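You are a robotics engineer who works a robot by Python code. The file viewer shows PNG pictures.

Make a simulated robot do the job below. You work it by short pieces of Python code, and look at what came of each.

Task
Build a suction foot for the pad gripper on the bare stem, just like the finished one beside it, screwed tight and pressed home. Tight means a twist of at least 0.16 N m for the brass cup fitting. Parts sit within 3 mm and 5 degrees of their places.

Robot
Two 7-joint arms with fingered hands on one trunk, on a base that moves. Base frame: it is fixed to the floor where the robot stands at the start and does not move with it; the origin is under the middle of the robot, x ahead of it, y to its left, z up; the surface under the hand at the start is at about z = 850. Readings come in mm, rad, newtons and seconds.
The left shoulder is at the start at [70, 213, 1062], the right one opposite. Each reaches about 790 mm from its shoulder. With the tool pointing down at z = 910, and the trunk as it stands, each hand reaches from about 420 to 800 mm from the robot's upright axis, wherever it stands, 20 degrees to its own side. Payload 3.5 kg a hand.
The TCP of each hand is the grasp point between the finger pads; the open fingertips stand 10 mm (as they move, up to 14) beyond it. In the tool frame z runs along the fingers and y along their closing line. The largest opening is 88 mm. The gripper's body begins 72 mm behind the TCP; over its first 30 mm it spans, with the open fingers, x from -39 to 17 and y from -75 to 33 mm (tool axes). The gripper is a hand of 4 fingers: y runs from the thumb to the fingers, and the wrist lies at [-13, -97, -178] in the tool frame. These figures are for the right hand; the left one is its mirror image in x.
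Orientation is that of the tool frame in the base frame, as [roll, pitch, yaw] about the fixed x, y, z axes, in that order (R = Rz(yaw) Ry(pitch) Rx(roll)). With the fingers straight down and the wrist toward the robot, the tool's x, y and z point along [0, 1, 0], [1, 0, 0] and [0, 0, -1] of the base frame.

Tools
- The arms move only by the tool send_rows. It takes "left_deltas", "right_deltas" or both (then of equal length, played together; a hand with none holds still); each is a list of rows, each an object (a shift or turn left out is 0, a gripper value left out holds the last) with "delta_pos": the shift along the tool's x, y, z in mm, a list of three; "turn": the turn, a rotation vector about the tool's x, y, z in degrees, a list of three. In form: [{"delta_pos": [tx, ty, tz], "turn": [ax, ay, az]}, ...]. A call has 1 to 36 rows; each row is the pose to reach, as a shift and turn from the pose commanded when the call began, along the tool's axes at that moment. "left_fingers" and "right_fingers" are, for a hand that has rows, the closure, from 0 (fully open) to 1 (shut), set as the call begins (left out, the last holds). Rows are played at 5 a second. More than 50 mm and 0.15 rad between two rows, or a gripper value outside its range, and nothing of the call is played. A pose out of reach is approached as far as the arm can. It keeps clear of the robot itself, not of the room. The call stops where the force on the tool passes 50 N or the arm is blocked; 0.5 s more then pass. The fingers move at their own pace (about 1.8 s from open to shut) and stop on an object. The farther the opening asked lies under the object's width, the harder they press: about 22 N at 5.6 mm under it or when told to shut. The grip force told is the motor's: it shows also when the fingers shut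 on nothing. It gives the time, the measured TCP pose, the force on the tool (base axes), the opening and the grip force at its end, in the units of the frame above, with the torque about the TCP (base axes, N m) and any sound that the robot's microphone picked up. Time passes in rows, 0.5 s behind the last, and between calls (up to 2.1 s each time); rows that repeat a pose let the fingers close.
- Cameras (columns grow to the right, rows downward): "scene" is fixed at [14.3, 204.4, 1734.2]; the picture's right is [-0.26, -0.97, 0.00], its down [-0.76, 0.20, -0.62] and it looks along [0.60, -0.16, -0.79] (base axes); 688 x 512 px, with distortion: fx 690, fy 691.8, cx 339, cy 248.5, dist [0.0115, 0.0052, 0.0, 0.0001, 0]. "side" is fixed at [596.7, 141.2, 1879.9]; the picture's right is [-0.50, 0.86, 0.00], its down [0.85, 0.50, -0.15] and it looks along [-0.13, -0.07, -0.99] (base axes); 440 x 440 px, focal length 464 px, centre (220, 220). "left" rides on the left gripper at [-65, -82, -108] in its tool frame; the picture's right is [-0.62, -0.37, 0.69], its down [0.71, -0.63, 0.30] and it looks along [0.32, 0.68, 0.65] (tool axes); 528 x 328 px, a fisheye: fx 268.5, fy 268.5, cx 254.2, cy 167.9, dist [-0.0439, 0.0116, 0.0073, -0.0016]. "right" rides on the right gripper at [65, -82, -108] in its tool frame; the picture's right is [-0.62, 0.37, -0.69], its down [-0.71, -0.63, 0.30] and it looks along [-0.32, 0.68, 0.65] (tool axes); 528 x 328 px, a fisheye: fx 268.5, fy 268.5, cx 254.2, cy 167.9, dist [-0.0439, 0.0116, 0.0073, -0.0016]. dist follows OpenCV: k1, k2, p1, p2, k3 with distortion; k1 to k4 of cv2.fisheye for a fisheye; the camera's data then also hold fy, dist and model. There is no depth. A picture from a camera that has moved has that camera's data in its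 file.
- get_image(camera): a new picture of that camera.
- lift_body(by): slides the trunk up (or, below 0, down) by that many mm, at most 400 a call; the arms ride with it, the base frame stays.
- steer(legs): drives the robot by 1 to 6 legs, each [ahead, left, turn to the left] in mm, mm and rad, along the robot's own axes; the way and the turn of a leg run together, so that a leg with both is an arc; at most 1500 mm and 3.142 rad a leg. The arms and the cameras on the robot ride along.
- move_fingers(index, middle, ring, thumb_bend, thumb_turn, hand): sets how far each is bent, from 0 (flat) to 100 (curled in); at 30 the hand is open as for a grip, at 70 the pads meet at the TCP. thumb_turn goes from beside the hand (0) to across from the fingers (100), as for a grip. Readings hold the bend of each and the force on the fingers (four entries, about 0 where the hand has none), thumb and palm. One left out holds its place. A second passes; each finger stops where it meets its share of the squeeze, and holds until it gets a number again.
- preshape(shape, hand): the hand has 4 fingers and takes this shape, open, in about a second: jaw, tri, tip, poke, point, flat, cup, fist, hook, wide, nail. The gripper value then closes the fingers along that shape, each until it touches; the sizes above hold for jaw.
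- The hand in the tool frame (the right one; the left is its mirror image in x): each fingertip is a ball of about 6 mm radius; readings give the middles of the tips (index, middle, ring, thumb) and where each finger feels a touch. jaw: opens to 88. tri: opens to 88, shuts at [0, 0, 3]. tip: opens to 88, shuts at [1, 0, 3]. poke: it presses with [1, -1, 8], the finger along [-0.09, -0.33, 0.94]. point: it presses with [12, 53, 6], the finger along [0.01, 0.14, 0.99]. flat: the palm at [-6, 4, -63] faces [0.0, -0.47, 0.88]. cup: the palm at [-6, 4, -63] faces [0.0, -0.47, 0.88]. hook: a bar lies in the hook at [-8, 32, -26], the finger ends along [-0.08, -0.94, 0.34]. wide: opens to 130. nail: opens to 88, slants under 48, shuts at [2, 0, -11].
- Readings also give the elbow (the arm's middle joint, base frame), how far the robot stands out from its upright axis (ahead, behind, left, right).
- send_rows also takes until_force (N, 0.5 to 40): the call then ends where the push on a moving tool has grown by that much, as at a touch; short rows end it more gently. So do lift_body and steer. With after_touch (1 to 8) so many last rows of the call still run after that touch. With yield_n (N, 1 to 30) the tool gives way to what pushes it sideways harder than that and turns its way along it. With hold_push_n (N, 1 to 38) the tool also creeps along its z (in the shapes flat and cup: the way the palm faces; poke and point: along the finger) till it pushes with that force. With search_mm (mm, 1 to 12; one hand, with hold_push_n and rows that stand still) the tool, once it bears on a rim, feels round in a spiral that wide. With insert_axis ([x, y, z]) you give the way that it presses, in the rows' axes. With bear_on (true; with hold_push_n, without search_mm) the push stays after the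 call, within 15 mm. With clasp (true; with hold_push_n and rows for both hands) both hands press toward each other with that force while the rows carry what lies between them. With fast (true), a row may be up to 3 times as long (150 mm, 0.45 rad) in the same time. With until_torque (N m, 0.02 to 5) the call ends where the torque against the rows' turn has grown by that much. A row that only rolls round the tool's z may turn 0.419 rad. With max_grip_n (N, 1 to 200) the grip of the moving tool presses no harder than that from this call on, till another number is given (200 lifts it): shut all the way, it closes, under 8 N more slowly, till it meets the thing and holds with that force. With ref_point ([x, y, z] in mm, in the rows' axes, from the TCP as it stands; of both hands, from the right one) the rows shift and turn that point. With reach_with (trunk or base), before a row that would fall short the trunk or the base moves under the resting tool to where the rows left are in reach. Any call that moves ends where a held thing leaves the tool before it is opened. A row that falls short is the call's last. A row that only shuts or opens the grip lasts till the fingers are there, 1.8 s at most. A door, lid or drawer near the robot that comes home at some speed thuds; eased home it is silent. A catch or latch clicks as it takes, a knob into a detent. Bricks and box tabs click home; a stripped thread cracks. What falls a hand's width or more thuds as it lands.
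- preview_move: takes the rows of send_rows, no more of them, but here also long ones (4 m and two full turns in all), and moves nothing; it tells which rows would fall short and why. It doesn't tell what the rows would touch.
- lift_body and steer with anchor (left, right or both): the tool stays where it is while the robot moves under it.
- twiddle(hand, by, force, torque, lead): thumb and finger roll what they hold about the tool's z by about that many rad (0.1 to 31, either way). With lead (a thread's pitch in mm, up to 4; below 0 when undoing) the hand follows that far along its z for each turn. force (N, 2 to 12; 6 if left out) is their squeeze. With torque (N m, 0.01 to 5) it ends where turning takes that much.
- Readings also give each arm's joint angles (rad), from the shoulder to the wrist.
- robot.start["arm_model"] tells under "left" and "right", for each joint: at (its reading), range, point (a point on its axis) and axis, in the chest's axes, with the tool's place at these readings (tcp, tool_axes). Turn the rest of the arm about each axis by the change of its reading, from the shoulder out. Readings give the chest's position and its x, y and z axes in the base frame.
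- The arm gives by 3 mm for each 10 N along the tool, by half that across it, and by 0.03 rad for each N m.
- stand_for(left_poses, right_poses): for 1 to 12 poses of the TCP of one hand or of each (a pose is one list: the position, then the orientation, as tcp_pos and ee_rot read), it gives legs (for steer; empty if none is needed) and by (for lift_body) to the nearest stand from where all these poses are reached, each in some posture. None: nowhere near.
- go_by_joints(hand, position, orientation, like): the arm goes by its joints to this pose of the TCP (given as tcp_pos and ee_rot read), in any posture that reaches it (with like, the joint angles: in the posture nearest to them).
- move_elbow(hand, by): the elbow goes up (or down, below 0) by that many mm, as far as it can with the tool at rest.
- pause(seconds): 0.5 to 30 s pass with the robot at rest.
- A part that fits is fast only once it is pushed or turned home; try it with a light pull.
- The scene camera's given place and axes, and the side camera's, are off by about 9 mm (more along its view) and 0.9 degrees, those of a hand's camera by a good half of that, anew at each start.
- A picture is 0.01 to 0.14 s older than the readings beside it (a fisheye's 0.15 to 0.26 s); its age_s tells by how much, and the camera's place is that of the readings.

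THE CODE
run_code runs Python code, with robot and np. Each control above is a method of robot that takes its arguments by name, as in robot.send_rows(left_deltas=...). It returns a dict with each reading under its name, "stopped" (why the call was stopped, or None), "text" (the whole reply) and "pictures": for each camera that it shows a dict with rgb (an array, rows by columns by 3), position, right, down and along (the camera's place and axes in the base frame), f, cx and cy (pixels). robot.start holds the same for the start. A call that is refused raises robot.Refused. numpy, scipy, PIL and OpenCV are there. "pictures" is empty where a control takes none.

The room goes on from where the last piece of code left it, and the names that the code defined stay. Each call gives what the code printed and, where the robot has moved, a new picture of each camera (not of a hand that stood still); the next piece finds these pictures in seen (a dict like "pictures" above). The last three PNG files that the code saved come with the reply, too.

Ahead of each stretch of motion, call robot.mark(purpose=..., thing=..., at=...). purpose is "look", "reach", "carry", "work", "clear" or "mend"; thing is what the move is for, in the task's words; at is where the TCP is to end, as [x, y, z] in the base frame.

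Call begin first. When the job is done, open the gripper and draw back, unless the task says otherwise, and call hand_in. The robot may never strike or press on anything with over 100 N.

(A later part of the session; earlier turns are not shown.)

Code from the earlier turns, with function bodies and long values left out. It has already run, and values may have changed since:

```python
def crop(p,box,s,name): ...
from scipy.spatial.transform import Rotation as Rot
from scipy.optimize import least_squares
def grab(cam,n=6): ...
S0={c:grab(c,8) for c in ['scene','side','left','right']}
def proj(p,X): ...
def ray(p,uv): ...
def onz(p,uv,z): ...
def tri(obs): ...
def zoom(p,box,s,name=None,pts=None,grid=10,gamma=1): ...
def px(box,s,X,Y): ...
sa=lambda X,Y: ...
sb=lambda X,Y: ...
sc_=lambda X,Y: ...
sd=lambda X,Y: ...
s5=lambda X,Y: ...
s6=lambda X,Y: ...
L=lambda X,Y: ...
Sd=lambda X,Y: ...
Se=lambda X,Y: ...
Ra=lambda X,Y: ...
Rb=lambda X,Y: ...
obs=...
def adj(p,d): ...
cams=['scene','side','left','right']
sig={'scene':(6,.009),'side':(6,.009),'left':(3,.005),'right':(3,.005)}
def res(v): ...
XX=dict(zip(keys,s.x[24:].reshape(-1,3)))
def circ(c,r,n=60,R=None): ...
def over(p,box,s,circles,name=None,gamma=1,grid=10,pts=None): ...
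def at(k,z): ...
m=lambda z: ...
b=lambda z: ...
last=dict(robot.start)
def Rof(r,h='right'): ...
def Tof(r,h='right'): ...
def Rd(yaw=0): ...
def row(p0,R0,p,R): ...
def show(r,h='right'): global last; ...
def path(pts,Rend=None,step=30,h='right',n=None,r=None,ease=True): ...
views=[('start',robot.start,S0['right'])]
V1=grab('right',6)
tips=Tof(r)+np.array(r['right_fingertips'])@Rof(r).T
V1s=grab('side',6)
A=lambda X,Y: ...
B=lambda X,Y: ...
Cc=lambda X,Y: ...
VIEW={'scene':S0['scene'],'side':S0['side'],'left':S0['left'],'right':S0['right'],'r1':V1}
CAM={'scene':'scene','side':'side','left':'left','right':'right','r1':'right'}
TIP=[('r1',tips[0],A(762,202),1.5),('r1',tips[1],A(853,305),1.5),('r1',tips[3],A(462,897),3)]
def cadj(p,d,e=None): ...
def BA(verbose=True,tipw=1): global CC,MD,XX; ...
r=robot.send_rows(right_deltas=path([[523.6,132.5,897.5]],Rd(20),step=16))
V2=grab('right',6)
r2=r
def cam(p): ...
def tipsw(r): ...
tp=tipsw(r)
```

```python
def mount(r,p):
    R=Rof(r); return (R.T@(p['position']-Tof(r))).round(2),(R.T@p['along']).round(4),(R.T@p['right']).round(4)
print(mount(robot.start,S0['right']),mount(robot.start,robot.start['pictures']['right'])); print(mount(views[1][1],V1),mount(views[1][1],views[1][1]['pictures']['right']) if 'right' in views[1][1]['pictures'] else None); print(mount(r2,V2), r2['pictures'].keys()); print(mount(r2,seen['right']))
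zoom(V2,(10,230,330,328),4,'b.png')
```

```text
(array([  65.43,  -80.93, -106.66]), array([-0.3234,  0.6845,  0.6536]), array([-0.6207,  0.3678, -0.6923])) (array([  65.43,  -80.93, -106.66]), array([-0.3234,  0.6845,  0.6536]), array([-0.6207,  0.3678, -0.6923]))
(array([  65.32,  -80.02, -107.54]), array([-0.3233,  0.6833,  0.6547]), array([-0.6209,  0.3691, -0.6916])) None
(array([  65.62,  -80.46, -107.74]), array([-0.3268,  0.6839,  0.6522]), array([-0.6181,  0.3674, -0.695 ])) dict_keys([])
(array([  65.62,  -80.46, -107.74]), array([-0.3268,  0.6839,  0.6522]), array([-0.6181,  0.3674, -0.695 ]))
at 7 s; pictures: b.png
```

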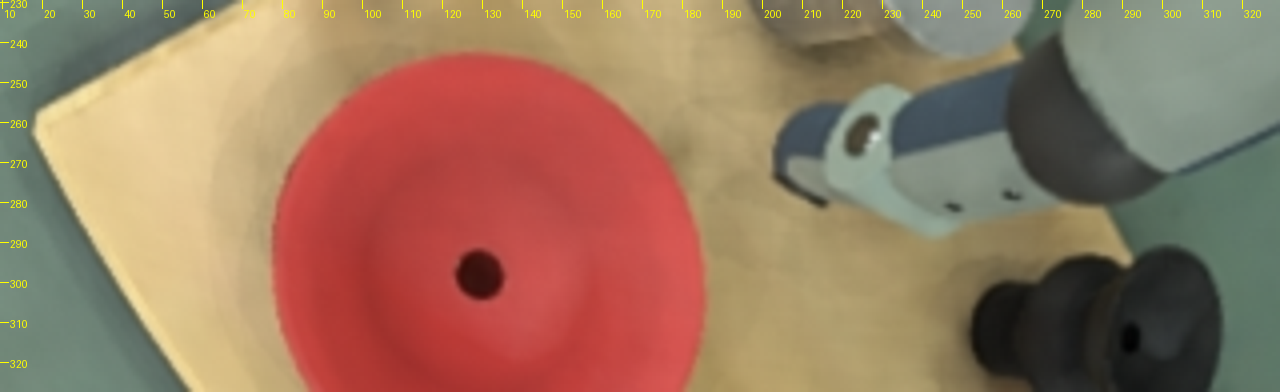

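```python
A=lambda X,Y:px((170,140),7,X,Y); B=lambda X,Y:px((10,230),4,X,Y)
VIEW['r2']=V2; CAM['r2']='right'
obs['sleeve_top']['r2']=A(554,528); obs['red_hole']['r2']=B(480,275); obs['black_hole']['r2']=B(1131,338); obs['tray_fl']['r2']=A(345,112); obs['tray_nl']['r2']=B(33,128)
BA()
print(Rof(r2).T@(XX['sleeve_top']-Tof(r2)))
```

```text
[[-7.2525 -0.5128  5.1454  0.0056 -0.0141  0.0008]
 [ 4.5631 -2.194   5.9066 -0.0034  0.0087  0.0097]
 [ 0.7433 -2.5796  0.4     0.0032 -0.     -0.0033]
 [-0.4842  1.202  -5.3148 -0.0025 -0.0014  0.0024]] 
 [[ 0.0925 -0.0323  0.0596  0.0001 -0.0001 -0.0002]
 [ 0.2091 -0.3496  0.3463 -0.0008 -0.0006  0.0002]
 [-0.3939  0.3357 -0.358   0.0007  0.0008 -0.0001]] 
sd right [0.778  0.8291 1.8904 0.0033 0.0025 0.0019] rms 0.4789668635486987
sleeve_top [522.6 132.2 899.3] [1.6 0.7 1.7] {'scene': [-0.2, -0.0], 'left': [-0.1, -0.1], 'side': [0.0, -0.0], 'r1': [-0.1, 0.1], 'r2': [0.0, 0.0]}
red_hole [442.8 132.4 889.6] [1.5 0.7 1.9] {'scene': [0.0, 0.0], 'left': [0.0, 0.1], 'side': [0.0, 0.1], 'r1': [0.1, 0.1], 'r2': [-0.0, -0.1]}
black_hole [522.3  52.3 889.4] [1.6 0.8 1.7] {'scene': [0.0, 0.1], 'left': [0.2, 0.1], 'side': [0.1, 0.0], 'right': [-0.0, 0.0], 'r1': [0.3, -0.1], 'r2': [-0.2, -0.0]}
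spring_top [522.1 -27.1 906.1] [1.6 0.9 1.8] {'scene': [0.0, -0.0], 'left': [0.1, 0.1], 'side': [0.0, 0.1], 'right': [0.0, -0.0]}
green_top [464.4  43.4 888.2] [1.6 0.8 2. ] {'scene': [0.1, -0.1], 'left': [-0.2, 0.2], 'side': [-0.1, -0.2]}
barb_top [456.5  -6.1 890. ] [1.6 0.9 2. ] {'scene': [-0.0, 0.1], 'left': [-0.1, -0.2], 'side': [0.2, -0.1]}
peg1 [442.8  52.4 866.2] [1.5 0.8 2.1] {'scene': [0.0, 0.0], 'left': [0.0, -0.1], 'side': [0.1, 0.0]}
peg2 [442.6 -27.  866.3] [1.6 1.  2.2] {'scene': [0.0, -0.0], 'side': [0.0, 0.0]}
tray_fl [562.1 171.3 858.2] [1.8 0.8 1.9] {'scene': [-0.1, 0.0], 'left': [-0.1, -0.1], 'side': [-0.6, 0.2], 'r1': [-0.3, -0.2], 'r2': [-0.1, 0.2]}
tray_fr [561.  -66.6 858. ] [1.8 1.1 1.9] {'scene': [-0.0, 0.2], 'left': [-0.1, -0.2], 'side': [-0.3, -0.2], 'right': [-0.2, -0.2]}
tray_nl [403.  171.1 857.8] [1.5 0.7 1.9] {'scene': [0.3, -0.8], 'left': [0.3, -0.3], 'side': [-0.0, -0.1], 'r1': [-0.2, -0.3], 'r2': [-0.3, 0.1]}
tray_nr [403.5 -66.5 858.1] [1.7 1.2 1.9] {'scene': [0.0, 0.3], 'side': [-0.2, 0.3]}
stem_top [ 500.9 -176.7  986.7] [1.6 1.1 1.9] {'scene': [-0.1, 0.1], 'side': [0.1, -0.3], 'right': [0.2, -0.1]}
screwL [ 501.3 -139.7  861.7] [1.7 1.1 2.1] {'scene': [-0.1, -0.1], 'side': [0.2, 0.0], 'right': [0.1, 0.1]}
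plate_fl [ 540.  -128.   857.3] [1.9 1.2 2.8] {'scene': [-0.1, 0.2], 'side': [-0.7, -0.2], 'right': [-0.2, -0.2]}
plate_nl [ 463.1 -128.   854.7] [1.8 1.2 2.7] {'scene': [-0.2, 0.0], 'side': [-0.3, -0.1], 'right': [-0.1, 0.0]}
model_hole [ 500.7 -337.4 1023.6] [1.7 1.8 2.3] {'scene': [-0.0, -0.0], 'right': [0.0, 0.0], 'side': [0.0, 0.1]}
model_flange [ 500.5 -336.6  923.2] [1.9 1.7 2.6] {'scene': [0.1, -0.1], 'right': [-0.2, 0.1], 'side': [-0.0, 0.2]}
tip r1 [0.6 0.2]
tip r1 [-0.1 -0.5]
tip r1 [-1.9  3.2]
[ 0.86674816 -0.67648997 -1.24421907]
at 7 s; pictures: none, as the robot has not moved
```

```python
r=robot.send_rows(right_deltas=[{}],right_fingers=1.0,max_grip_n=14); show(r)
V3=grab('right',6); r3=r
tp=tipsw(r)
over(cam(V3),(170,140,320,290),7,[(XX['sleeve_top'],17),(XX['sleeve_top'],6.5),(XX['sleeve_top']-[0,0,6],17),(XX['sleeve_top']-[0,0,41],10.5)],'a.png',pts=proj(cam(V3),tp))
```

```text
t 9.2 stopped None
  tcp_pos [523.5, 131.5, 898.1]
  ee_rot [-3.14, 0.001, 1.925]
  contact_force [1.0, -0.1, -0.3]
  torque [-0.01, 0.01, 0.04]
  gripper_width 22.7
  grasp_force 10.4
  finger forces [5.6, 3.3, 0.0, 0.1, 8.8, 0.0]
  fingertips [[8.2, 15.5, 3.5], [-8.1, 14.8, 2.7], [-21.8, -5.9, -48.7], [-0.6, -22.0, 2.9]]
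  bend [60.0, 63.0, 96.0, 56.0, 100.0]
  | right joints allow a turn about the tool's z of: [0.175, -1.745]
at 9 s; pictures: scene, right, side, a.png
```

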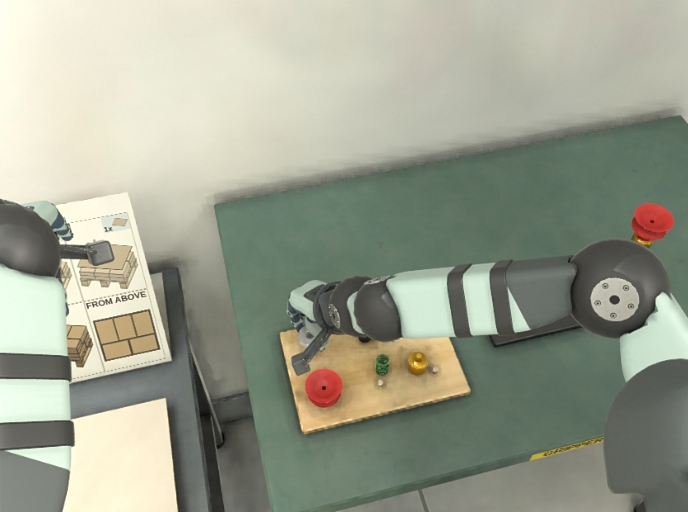

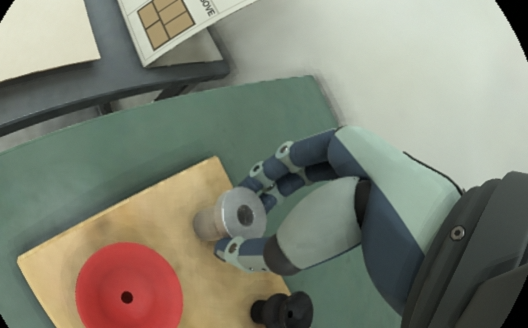

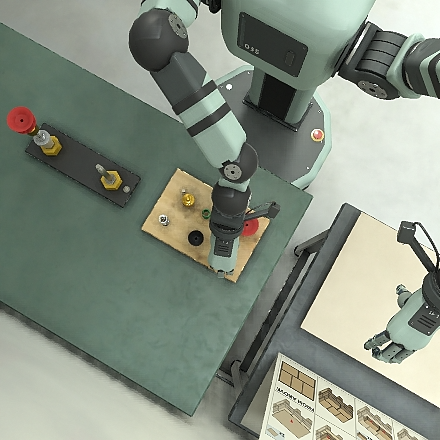

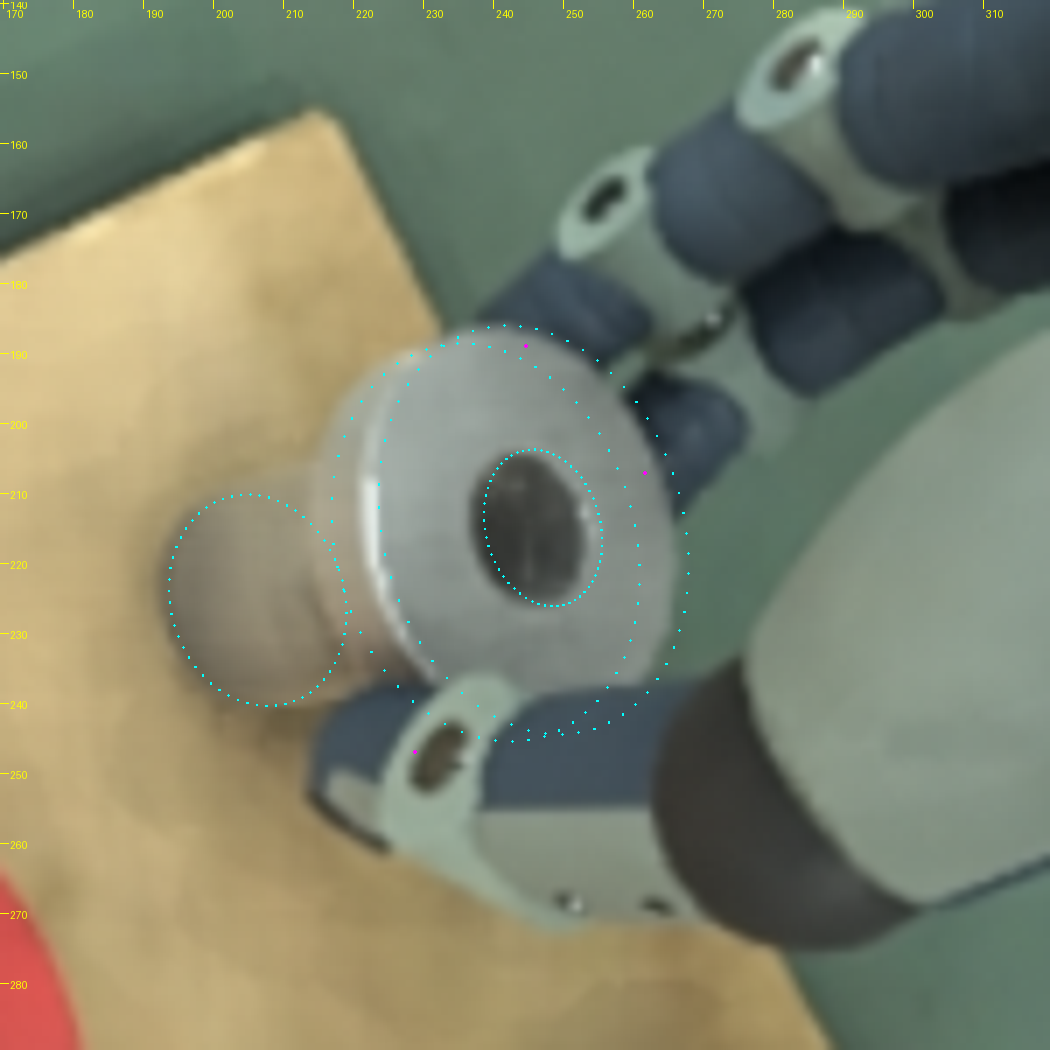

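```python
print(r3['text'])
V3b=grab('right',6)
print(np.abs(V3b['rgb'].astype(int)-V3['rgb']).mean(), V3b['position'],V3['position'],V2['position'],V3b['age_s'])
zoom(V3b,(10,230,330,328),4,'b.png'); zoom(V3b,(170,140,320,290),7,'a.png')
```

```text
t: 9.2
left_tcp_pos: [501.5, 389.7, 1163.7]
left_ee_rot: [-3.139, -0.001, 1.573]
left_contact_force: [0.6, 0.8, -0.4]
left_mean force: [0.07, -0.08, -0.15]
left_torque: [-0.01, 0.02, 0.02]
left_gripper_width: 87.5
left_grasp_force: 0.0
left_shape: jaw
left_bend: [30.0, 30.0, 30.0, 30.0, 97.0]
left_finger forces: [0.1, 0.1, 0.0, 0.1, 0.0, 0.0]
left_fingertips: [[-4.8, 48.9, 2.1], [9.5, 50.2, 3.1], [23.1, 50.3, -0.3], [0.4, -49.9, 0.6]]
left_joint angles: [2.978, 0.623, 0.365, 1.353, 1.009, -0.723, -1.005]
left_elbow: [139.5, 377.9, 1299.6]
right_tcp_pos: [523.5, 131.5, 898.1]
right_ee_rot: [-3.14, 0.001, 1.925]
right_contact_force: [1.0, -0.1, -0.3]
right_mean force: [-0.02, 0.2, -0.02]
right_torque: [-0.01, 0.01, 0.04]
right_gripper_width: 22.7
right_grasp_force: 10.4
right_shape: tri
right_bend: [60.0, 63.0, 96.0, 56.0, 100.0]
right_finger forces: [5.6, 3.3, 0.0, 0.1, 8.8, 0.0]
right_fingertips: [[8.2, 15.5, 3.5], [-8.1, 14.8, 2.7], [-21.8, -5.9, -48.7], [-0.6, -22.0, 2.9]]
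right_touch: [[7.6, 12.8, 4.6], [-5.2, 10.1, 3.8], -, [-0.8, -17.5, 3.2]]
right_joint angles: [2.203, -0.234, 1.002, 1.422, 0.796, -0.07, -0.162]
right_elbow: [303.9, -121.8, 1215.2]
right joints allow a turn about the tool's z of: [0.175, -1.745]
trunk travel left (down, up): [-625.0, 215.0]
robot x, y, heading: [2.9, 5.0, 0.004]
stands out: [572.0, 265.0, 453.0, 275.0]
chest position: [3.5, 2.2, 1060.5]
chest axes: [[1.0, 0.0, -0.0029], [0.0, 1.0, -0.0018], [0.0029, 0.0018, 1.0]]
5.092683696723331 [ 425.4  165.4 1005.9] [ 425.4  165.4 1005.9] [ 425.4  165.4 1005.9] 0.18
at 9 s; pictures: b.png, a.png
```

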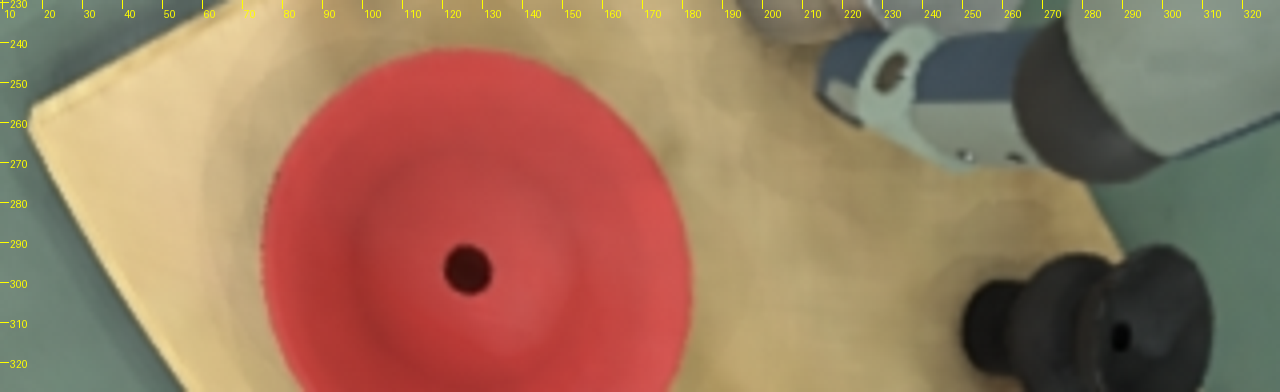

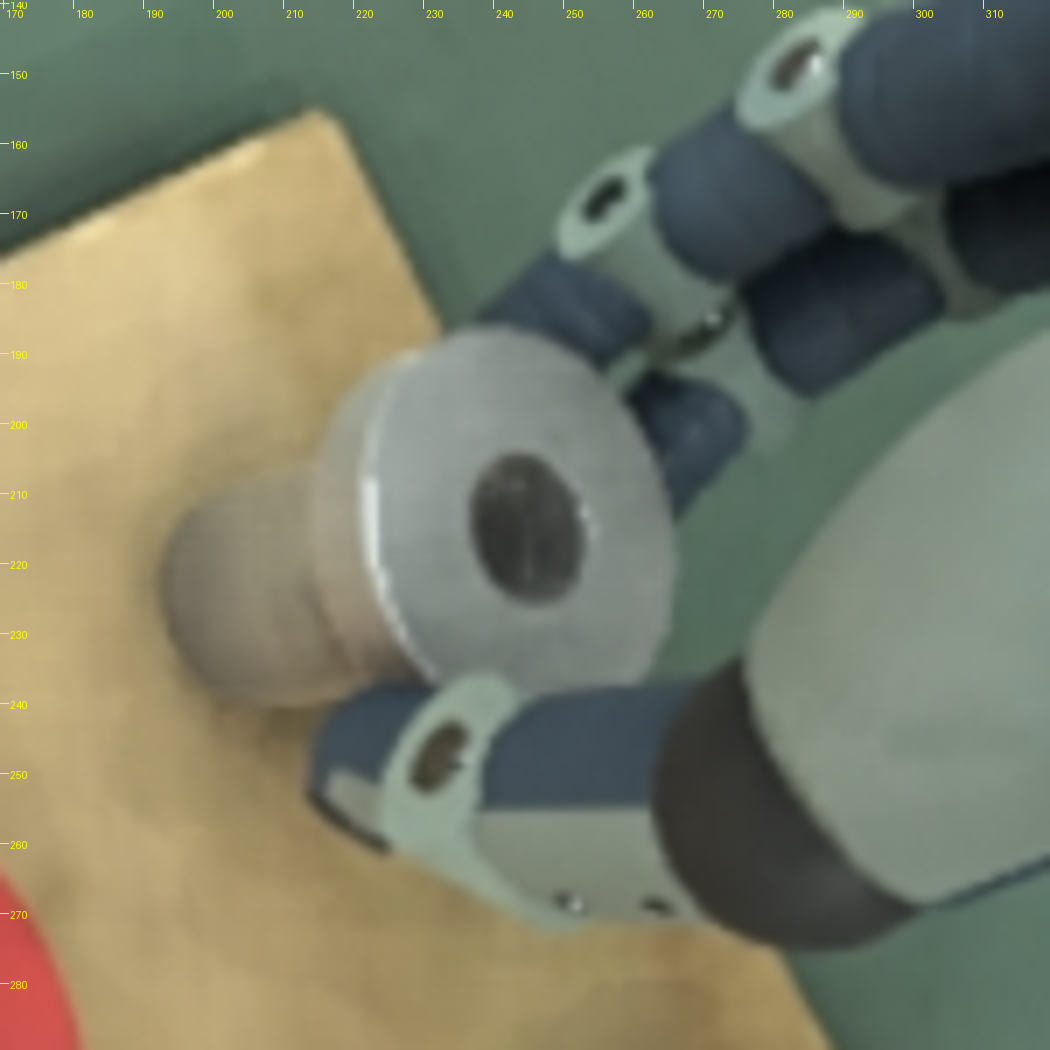

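```python
VIEW['r2']=V3b
obs['sleeve_top']['r2']=A(527,529); obs['red_hole']['r2']=B(468,269); obs['black_hole']['r2']=B(1121,337); obs['tray_fl']['r2']=A(328,111); obs['tray_nl']['r2']=B(28,122)
BA()
print(Rof(r3).T@(XX['sleeve_top']-Tof(r3)))
```

```text
[[-7.3756 -0.3445  3.6613  0.0059 -0.0139  0.0001]
 [ 4.1794 -1.5207  4.3394 -0.0033  0.0084  0.0104]
 [ 0.8732 -3.1827  0.6969  0.0035 -0.0003 -0.0028]
 [ 0.2359  1.3371 -4.8854 -0.0026 -0.0012  0.0021]] 
 [[ 0.0936 -0.0995  0.0214 -0.0001 -0.0001 -0.0004]
 [-0.0314  0.0373 -0.1242 -0.0001  0.0001  0.0002]
 [-0.1617  0.0073  0.1549  0.0002  0.0002  0.    ]] 
sd right [0.7769 0.8283 1.889  0.0033 0.0026 0.0019] rms 0.4676066883559608
sleeve_top [523.7 131.8 897.3] [1.6 0.7 1.7] {'scene': [-0.2, 0.0], 'left': [-0.1, -0.2], 'side': [-0.1, 0.1], 'r1': [-0.4, 0.3], 'r2': [0.2, -0.1]}
red_hole [443.4 132.2 888. ] [1.5 0.7 1.9] {'scene': [0.0, 0.1], 'left': [0.0, 0.1], 'side': [0.0, 0.1], 'r1': [0.1, -0.1], 'r2': [-0.0, 0.1]}
black_hole [523.   51.8 888.5] [1.6 0.8 1.7] {'scene': [0.1, -0.0], 'left': [0.2, 0.1], 'side': [0.1, -0.0], 'right': [-0.0, 0.0], 'r1': [0.3, -0.1], 'r2': [-0.2, -0.0]}
spring_top [522.9 -27.8 905.2] [1.6 0.9 1.8] {'scene': [0.0, -0.0], 'left': [0.1, 0.1], 'side': [0.0, 0.1], 'right': [0.0, -0.0]}
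green_top [465.   42.9 886.8] [1.6 0.8 2. ] {'scene': [0.1, -0.1], 'left': [-0.2, 0.2], 'side': [-0.1, -0.2]}
barb_top [457.1  -6.8 888.8] [1.6 0.9 2. ] {'scene': [-0.0, 0.1], 'left': [-0.1, -0.2], 'side': [0.2, -0.1]}
peg1 [443.3  51.9 864.7] [1.6 0.8 2.1] {'scene': [-0.0, 0.0], 'left': [0.0, -0.1], 'side': [0.1, 0.0]}
peg2 [443.2 -27.7 865. ] [1.6 1.  2.2] {'scene': [0.0, -0.0], 'side': [0.0, 0.0]}
tray_fl [563.1 171.3 856.7] [1.8 0.8 1.9] {'scene': [-0.1, 0.0], 'left': [-0.2, 0.0], 'side': [-0.5, 0.2], 'r1': [-0.4, -0.2], 'r2': [0.1, 0.3]}
tray_fr [562.  -67.4 856.6] [1.8 1.1 1.9] {'scene': [-0.0, 0.2], 'left': [-0.1, -0.2], 'side': [-0.3, -0.2], 'right': [-0.1, -0.2]}
tray_nl [403.4 171.2 856.4] [1.5 0.7 1.9] {'scene': [0.2, -0.8], 'left': [0.3, -0.2], 'side': [0.0, -0.1], 'r1': [0.0, -0.5], 'r2': [-0.4, 0.3]}
tray_nr [404.  -67.3 856.7] [1.7 1.2 1.9] {'scene': [0.0, 0.3], 'side': [-0.3, 0.3]}
stem_top [ 501.5 -177.6  986.1] [1.6 1.1 1.9] {'scene': [-0.1, 0.1], 'side': [0.1, -0.2], 'right': [0.2, -0.1]}
screwL [ 502.  -140.6  860.7] [1.7 1.1 2.2] {'scene': [-0.1, -0.1], 'side': [0.2, 0.0], 'right': [0.1, 0.1]}
plate_fl [ 540.8 -128.9  856.3] [2.  1.2 2.8] {'scene': [-0.1, 0.2], 'side': [-0.6, -0.2], 'right': [-0.2, -0.2]}
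plate_nl [ 463.7 -129.   853.7] [1.8 1.2 2.7] {'scene': [-0.2, 0.0], 'side': [-0.3, -0.1], 'right': [-0.1, 0.0]}
model_hole [ 501.2 -338.6 1023.4] [1.7 1.8 2.3] {'scene': [-0.0, -0.0], 'right': [0.0, 0.0], 'side': [0.0, 0.1]}
model_flange [ 501.1 -337.9  922.8] [1.9 1.7 2.6] {'scene': [0.1, -0.1], 'right': [-0.2, 0.1], 'side': [-0.0, 0.2]}
tip r1 [0.6 0.1]
tip r1 [ 0.  -0.5]
tip r1 [-2.   3.5]
[0.23812747 0.2829448  0.83031878]
at 9 s; pictures: none, as the robot has not moved
```

```python
robot.mark(purpose='carry',thing='grey sleeve onto the bare stem',at=[501.5,-177.6,930])
p=Tof(last)
rr=path([[p[0],p[1],1010],[510,-60,1075],[501.5,-177.6,1075],[501.5,-177.6,1041]],Rd(20),step=34)
rr=[{'delta_pos':[0,0,-4],'turn':[0,0,0]}]+rr+[rr[-1]]
print(len(rr),[np.round(Tof(last)+Rof(last)@np.array(q['delta_pos'])).tolist() for q in rr])
r=robot.send_rows(right_deltas=rr); show(r); r4=r
V4=grab('right',6)
st=XX['stem_top']
def tw(r,v): return Tof(r)+Rof(r)@np.array(v,float)
over(cam(V4),(120,160,290,310),6,[(tw(r,[.2,.3,.8]),17),(tw(r,[.2,.3,41.5]),10.5),(st,5),(st-[0,0,12],6),(st-[0,0,107],6)],'a.png')
```

```text
20 [[524.0, 132.0, 902.0], [524.0, 132.0, 908.0], [524.0, 132.0, 923.0], [523.0, 131.0, 942.0], [523.0, 129.0, 965.0], [523.0, 119.0, 990.0], [521.0, 100.0, 1011.0], [519.0, 74.0, 1027.0], [517.0, 45.0, 1039.0], [515.0, 14.0, 1050.0], [513.0, -17.0, 1059.0], [511.0, -48.0, 1066.0], [509.0, -78.0, 1072.0], [507.0, -107.0, 1075.0], [505.0, -133.0, 1075.0], [503.0, -156.0, 1072.0], [502.0, -173.0, 1065.0], [502.0, -178.0, 1051.0], [502.0, -178.0, 1041.0], [502.0, -178.0, 1041.0]]
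t 13.9 stopped None
  tcp_pos [501.9, -177.7, 1042.0]
  ee_rot [-3.14, 0.001, 1.925]
  contact_force [-0.2, -0.5, 0.7]
  torque [0.0, 0.02, 0.0]
  gripper_width 22.1
  grasp_force 14.2
  finger forces [9.1, 4.1, 0.1, 0.1, 13.1, 0.0]
  fingertips [[8.2, 15.5, 3.5], [-7.9, 13.2, 3.0], [-21.3, -2.8, -55.2], [1.2, -21.2, 2.5]]
  bend [60.0, 65.0, 100.0, 55.0, 100.0]
  | right joints allow a turn about the tool's z of: [1.745, -2.618]
at 14 s; pictures: scene, right, side, a.png
```

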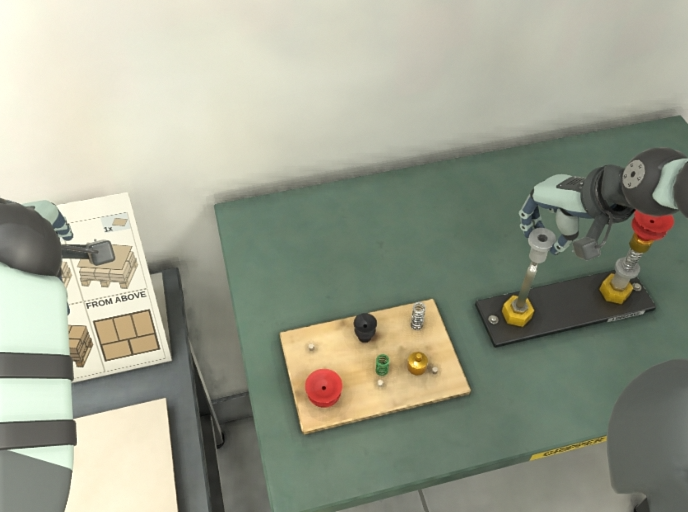

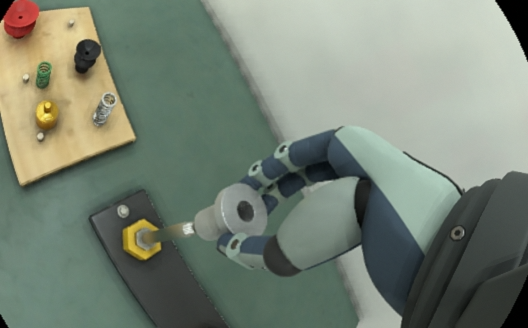

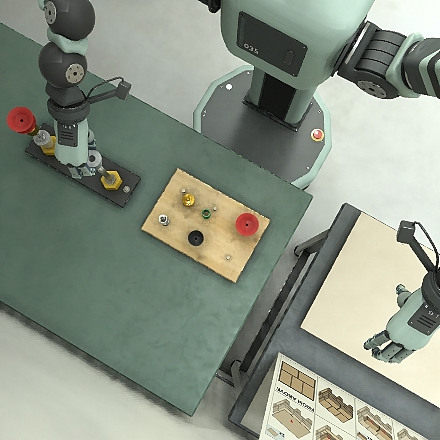

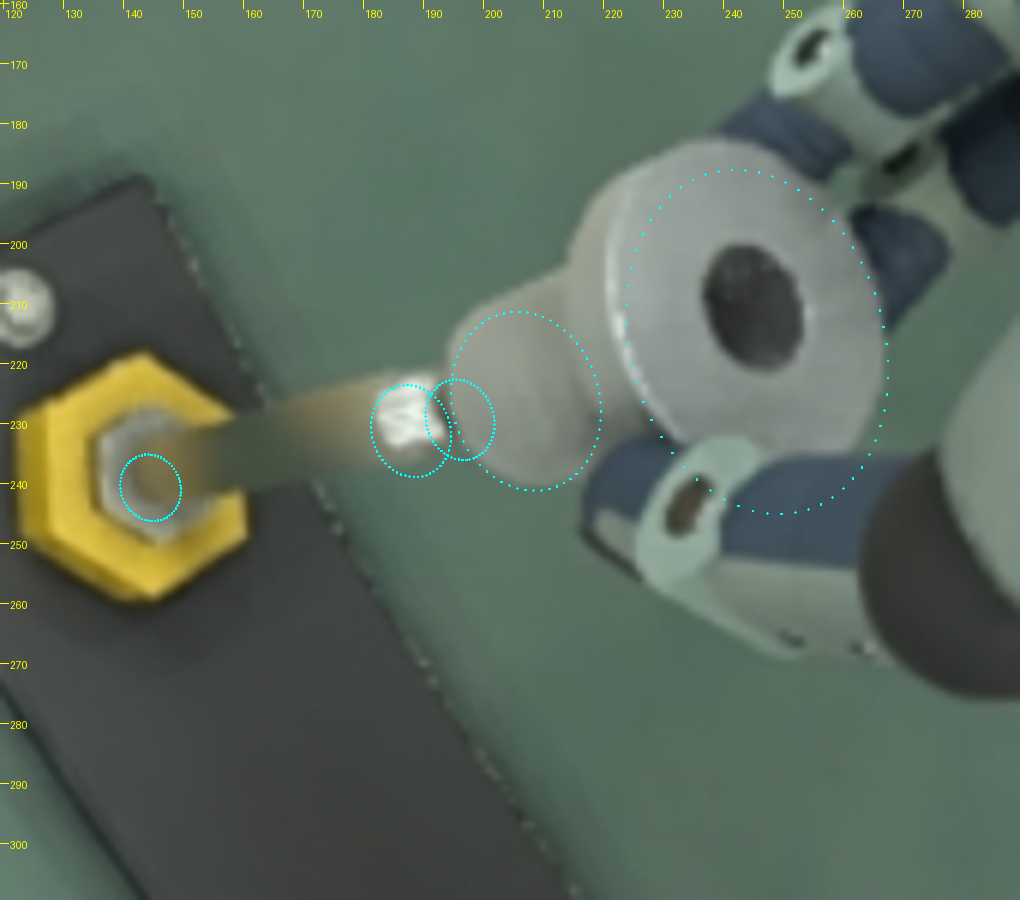

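```python
V4=grab('right',8); V4c=grab('scene',8); V4s=grab('side',8)
zoom(V4,(0,0,160,200),5,'a.png')
zoom(V4c,(505,215,575,290),13,'b.png')
zoom(V4s,(65,135,135,200),14,'c.png')
```

```text
at 14 s; pictures: a.png, b.png, c.png
```

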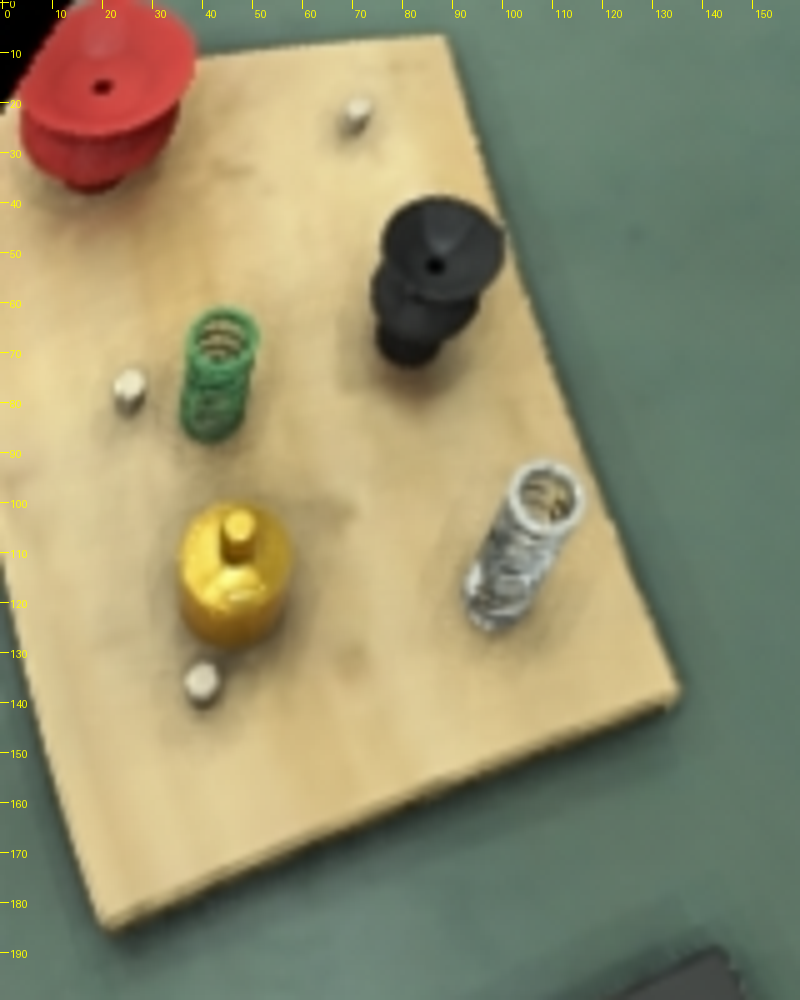

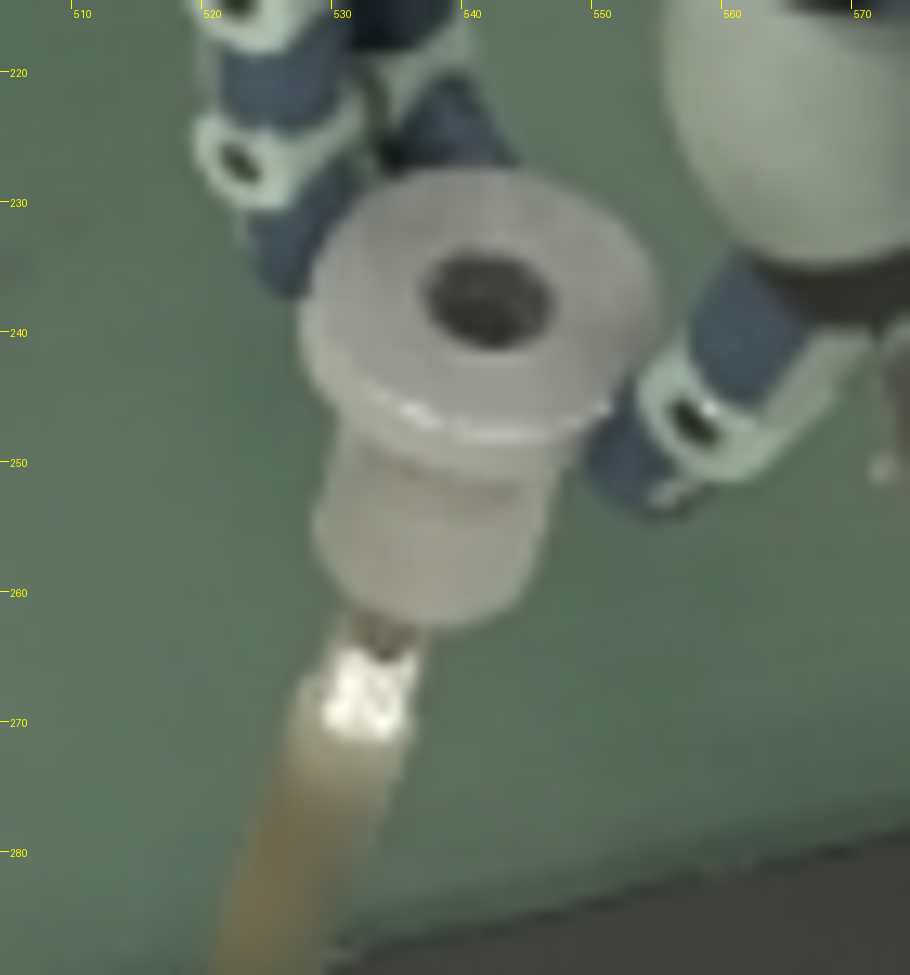

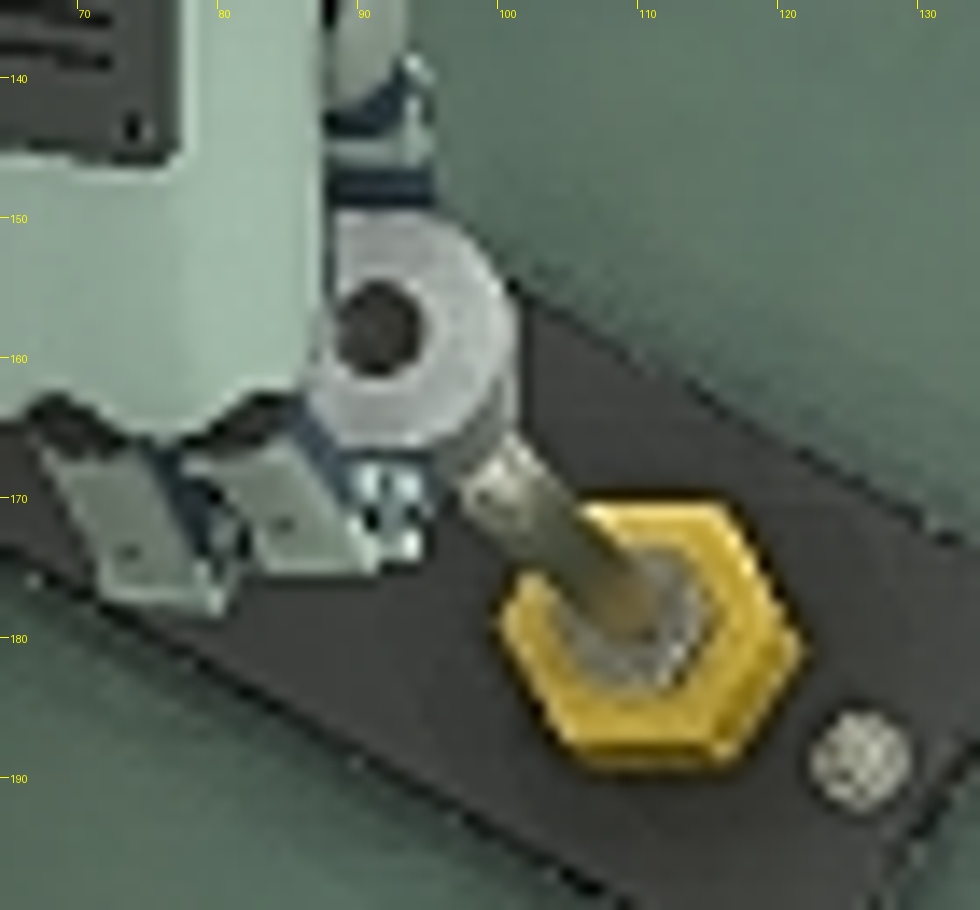

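```python
A=lambda X,Y:px((0,0),5,X,Y); B=lambda X,Y:px((505,215),13,X,Y); Cc=lambda X,Y:px((65,135),14,X,Y); Dd=lambda X,Y:px((120,160),6,X,Y)
VIEW['r4']=V4; CAM['r4']='right'
obs['red_hole']['r4']=A(102,87); obs['black_hole']['r4']=A(435,265); obs['spring_top']['r4']=A(546,496); obs['green_top']['r4']=A(224,337)
obs['barb_top']['r4']=A(238,524); obs['peg1']['r4']=A(129,384); obs['peg2']['r4']=A(203,680); obs['tray_fl']['r4']=A(446,33); obs['tray_fr']['r4']=A(684,692); obs['tray_nr']['r4']=A(104,926)
obs['screwL']['r4']=Dd(20,305); obs['plate_fl']['r4']=Dd(147,174)
obs['sl4']={'scene':B(488,300),'side':Cc(378,329),'r4':Dd(754,308)}
BA()
print('sleeve top in tool',Rof(r4).T@(XX['sl4']-Tof(r4)))
st=XX['stem_top']; s4=XX['sl4']
def cs_(b): return [(s4,16.7),(s4,6.3),(s4-[0,0,6],16.7),(b,10.7),(st,5),(st-[0,0,12],6),(st-[0,0,105],6),(st-[0,0,105],11)]
b=s4-[0,0,41]
over(CC['r4']|{'rgb':V4['rgb']},(120,170,280,280),7,cs_(b),'a.png')
over(CC['scene']|{'rgb':V4c['rgb']},(500,220,570,320),11,cs_(b),'b.png')
over(CC['side']|{'rgb':V4s['rgb']},(80,140,130,195),16,cs_(b),'c.png')
```

```text
[[-8.8199 -2.5224  3.2701  0.003  -0.0125 -0.001 ]
 [ 5.1728 -1.8227  4.9366 -0.0013  0.0092  0.0111]
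 [ 0.0832 -2.005  -1.1566  0.0035  0.0017 -0.0021]
 [-0.0484  1.0058 -7.25   -0.0055 -0.0013  0.0004]] 
 [[ 0.1514  0.3106  0.2253  0.0012 -0.0004  0.0002]
 [ 0.043   0.1341 -0.0349  0.     -0.0001  0.0002]
 [-0.1492  0.0046  0.4277  0.0001 -0.      0.    ]
 [-0.0305 -0.4883 -0.5395 -0.0016  0.0003 -0.0006]] 
sd right [0.7589 0.7935 1.6746 0.0026 0.0023 0.0016] rms 0.5320548726404646
sleeve_top [521.1 132.2 899.6] [1.4 0.7 1.4] {'scene': [-0.1, 0.2], 'left': [-0.1, -0.2], 'side': [-0.1, 0.1], 'r1': [-0.4, 0.2], 'r2': [0.3, -0.2]}
red_hole [441.3 132.6 890.5] [1.3 0.7 1.5] {'scene': [0.0, 0.1], 'left': [-0.0, 0.0], 'side': [-0.1, 0.2], 'r1': [0.1, -0.1], 'r2': [-0.1, 0.1], 'r4': [-0.1, -0.1]}
black_hole [520.4  52.5 891. ] [1.3 0.7 1.4] {'scene': [0.1, 0.1], 'left': [0.1, 0.1], 'side': [0.1, 0.1], 'right': [-0.1, -0.0], 'r1': [0.3, -0.1], 'r2': [-0.2, -0.0], 'r4': [0.1, 0.0]}
spring_top [520.2 -26.9 907.9] [1.3 0.8 1.5] {'scene': [0.1, 0.1], 'left': [0.1, 0.0], 'side': [0.0, 0.2], 'right': [-0.1, -0.1], 'r4': [0.1, 0.0]}
green_top [462.4  43.8 890.8] [1.3 0.7 1.5] {'scene': [0.1, -0.2], 'left': [-0.2, 0.2], 'side': [-0.0, -0.3], 'r4': [0.1, 0.1]}
barb_top [454.4  -5.6 892.8] [1.3 0.8 1.5] {'scene': [-0.1, 0.0], 'left': [0.0, -0.1], 'side': [0.3, -0.2], 'r4': [0.1, 0.1]}
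peg1 [440.7  52.8 868.9] [1.3 0.8 1.5] {'scene': [-0.1, -0.1], 'left': [0.1, 0.0], 'side': [0.2, -0.1], 'r4': [0.1, 0.1]}
peg2 [440.7 -26.6 868.8] [1.3 0.8 1.6] {'scene': [-0.1, -0.1], 'side': [0.0, -0.0], 'r4': [-0.0, 0.1]}
tray_fl [560.1 171.3 859.6] [1.5 0.7 1.6] {'scene': [0.1, 0.0], 'left': [-0.1, 0.1], 'side': [-0.5, 0.0], 'r1': [-0.3, -0.2], 'r2': [0.3, 0.1], 'r4': [-0.3, 0.0]}
tray_fr [559.2 -66.4 859.6] [1.5 0.9 1.6] {'scene': [0.0, 0.2], 'left': [-0.3, -0.3], 'side': [-0.4, -0.1], 'right': [-0.1, -0.3], 'r4': [-0.3, 0.1]}
tray_nl [401.5 171.3 859.3] [1.3 0.7 1.6] {'scene': [0.2, -1.0], 'left': [0.3, -0.4], 'side': [-0.1, -0.1], 'r1': [-0.0, -0.5], 'r2': [-0.6, 0.2]}
tray_nr [401.4 -65.9 859.8] [1.4 0.9 1.6] {'scene': [-0.2, 0.7], 'side': [-0.2, 0.3], 'r4': [0.4, 0.2]}
stem_top [ 499.1 -176.1  989.2] [1.4 0.9 1.7] {'scene': [0.1, 0.2], 'side': [0.0, -0.2], 'right': [0.1, -0.2]}
screwL [ 499.3 -139.4  864.1] [1.4 0.9 1.8] {'scene': [-0.0, -0.1], 'side': [0.2, 0.0], 'right': [0.0, 0.0], 'r4': [-0.0, 0.1]}
plate_fl [ 538.3 -127.9  859.6] [1.6 1.  2.3] {'scene': [0.0, 0.0], 'side': [-0.9, -0.1], 'right': [-0.0, -0.4], 'r4': [-0.5, 0.0]}
plate_nl [ 461.2 -127.8  857. ] [1.5 1.  2.5] {'scene': [-0.2, 0.1], 'side': [-0.4, -0.1], 'right': [-0.1, 0.0]}
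model_hole [ 498.7 -335.9 1027. ] [1.5 1.4 1.9] {'scene': [-0.0, 0.1], 'right': [0.1, 0.1], 'side': [0.1, 0.1]}
model_flange [ 498.3 -335.5  926.7] [1.6 1.4 2.2] {'scene': [0.1, -0.1], 'right': [-0.2, 0.1], 'side': [-0.1, 0.2]}
sl4 [ 497.9 -173.9 1044.8] [1.4 0.9 1.5] {'scene': [0.0, -0.2], 'side': [0.0, -0.0], 'r4': [-0.1, 0.0]}
tip r1 [0.9 0.1]
tip r1 [ 0.1 -0.7]
tip r1 [-1.1  1.9]
sleeve top in tool [ 4.94232683 -2.40631127 -2.78553251]
at 14 s; pictures: a.png, b.png, c.png
```

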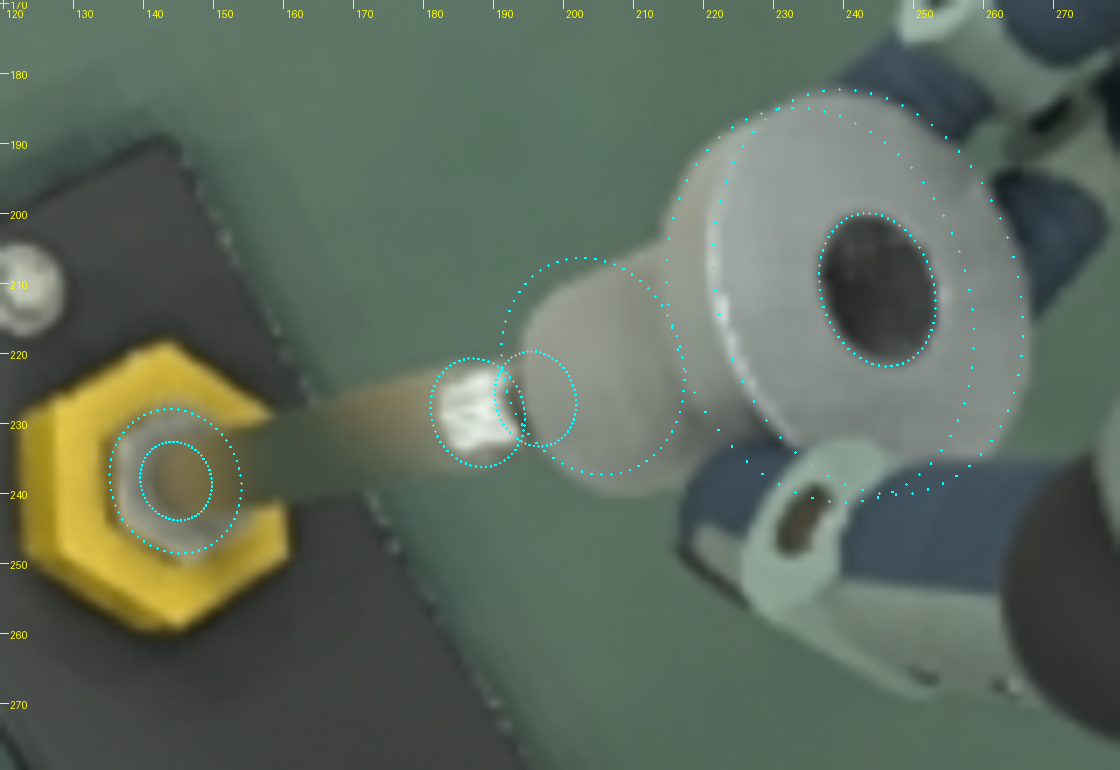

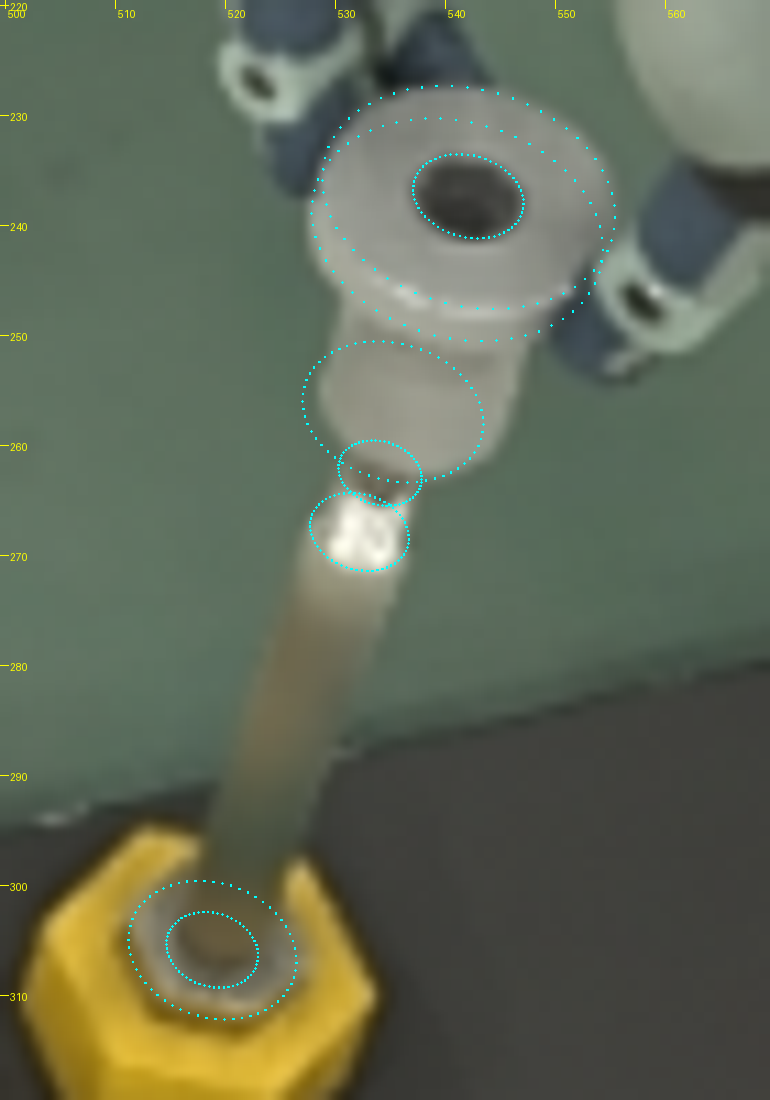

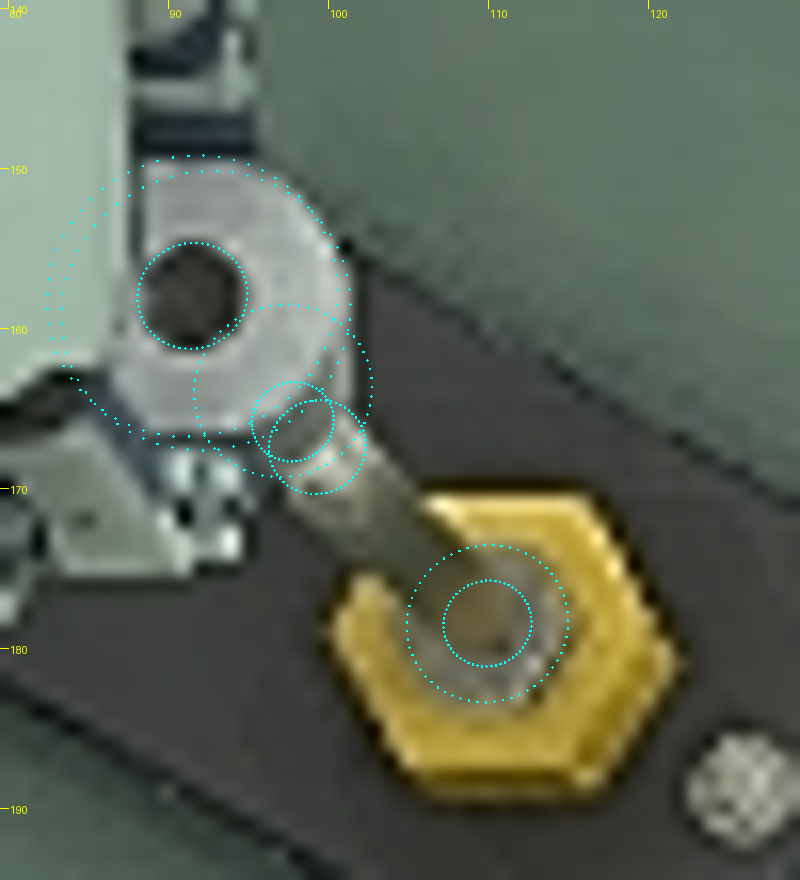

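```python
def Rax(ax):
    ax=np.array(ax,float); ax/=np.linalg.norm(ax); v=np.cross([0,0,1],ax); 
    return Rot.from_rotvec(v/max(np.linalg.norm(v),1e-9)*np.arcsin(min(1,np.linalg.norm(v)))).as_matrix()
def cdist(p,uv,c,r,R=None):
    Q=proj(p,circ(c,r,400,R)); ctr=proj(p,c)[0]; i=np.argmin(np.linalg.norm(Q-uv,axis=1))
    t=Q[(i+1)%399]-Q[(i-1)%399]; nrm=np.array([t[1],-t[0]]); nrm/=np.linalg.norm(nrm)
    if nrm@(Q[i]-ctr)<0: nrm=-nrm
    return nrm@(uv-Q[i])
H=[px((120,170),7,*a) for a in [(525,340),(524,380),(535,425),(560,465),(600,492),(630,496),(535,312)]]
Sc=[px((500,220),11,*a) for a in [(319,385),(325,425),(355,462),(400,480),(440,482),(480,467),(500,445)]]
def f(v):
    b=v[:3]; R=Rax(s4-b)
    return [cdist(CC['r4'],u,b,v[3],R) for u in H]+[1.5*cdist(CC['scene'],u,b,v[3],R) for u in Sc]+[(np.linalg.norm(s4-b)-40)/1.]
s=least_squares(f,np.r_[s4-[0,0,41],10.7],diff_step=1e-5); print(s.x,s.fun.round(2)); b4=s.x[:3]
ax=(s4-b4)/np.linalg.norm(s4-b4); print('axis',ax,np.degrees(np.arccos(ax[2])),'len',np.linalg.norm(s4-b4),'bottom-stem',b4-st)
print(r4['text'][r4['text'].find('right_touch'):][:120])
```

```text
[ 498.59284201 -176.62212772 1004.41541617   11.11728689] [-0.53 -0.97 -0.89 -0.51 -0.23 -0.31 -0.14 -0.1   0.32  0.95  1.01  1.13  0.97  0.59  0.47]
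axis [-0.01632944  0.06739391  0.99759281] 3.976309351301401 len 40.46641193518388 bottom-stem [-0.49443911 -0.51724939 15.19274116]
right_touch: [[8.8, 13.5, 4.5], [-5.2, 9.9, 2.2], -, [0.3, -17.2, 1.6]]
right_joint angles: [2.667, 0.698, 0.864, 1.904,
at 14 s; pictures: none, as the robot has not moved
```

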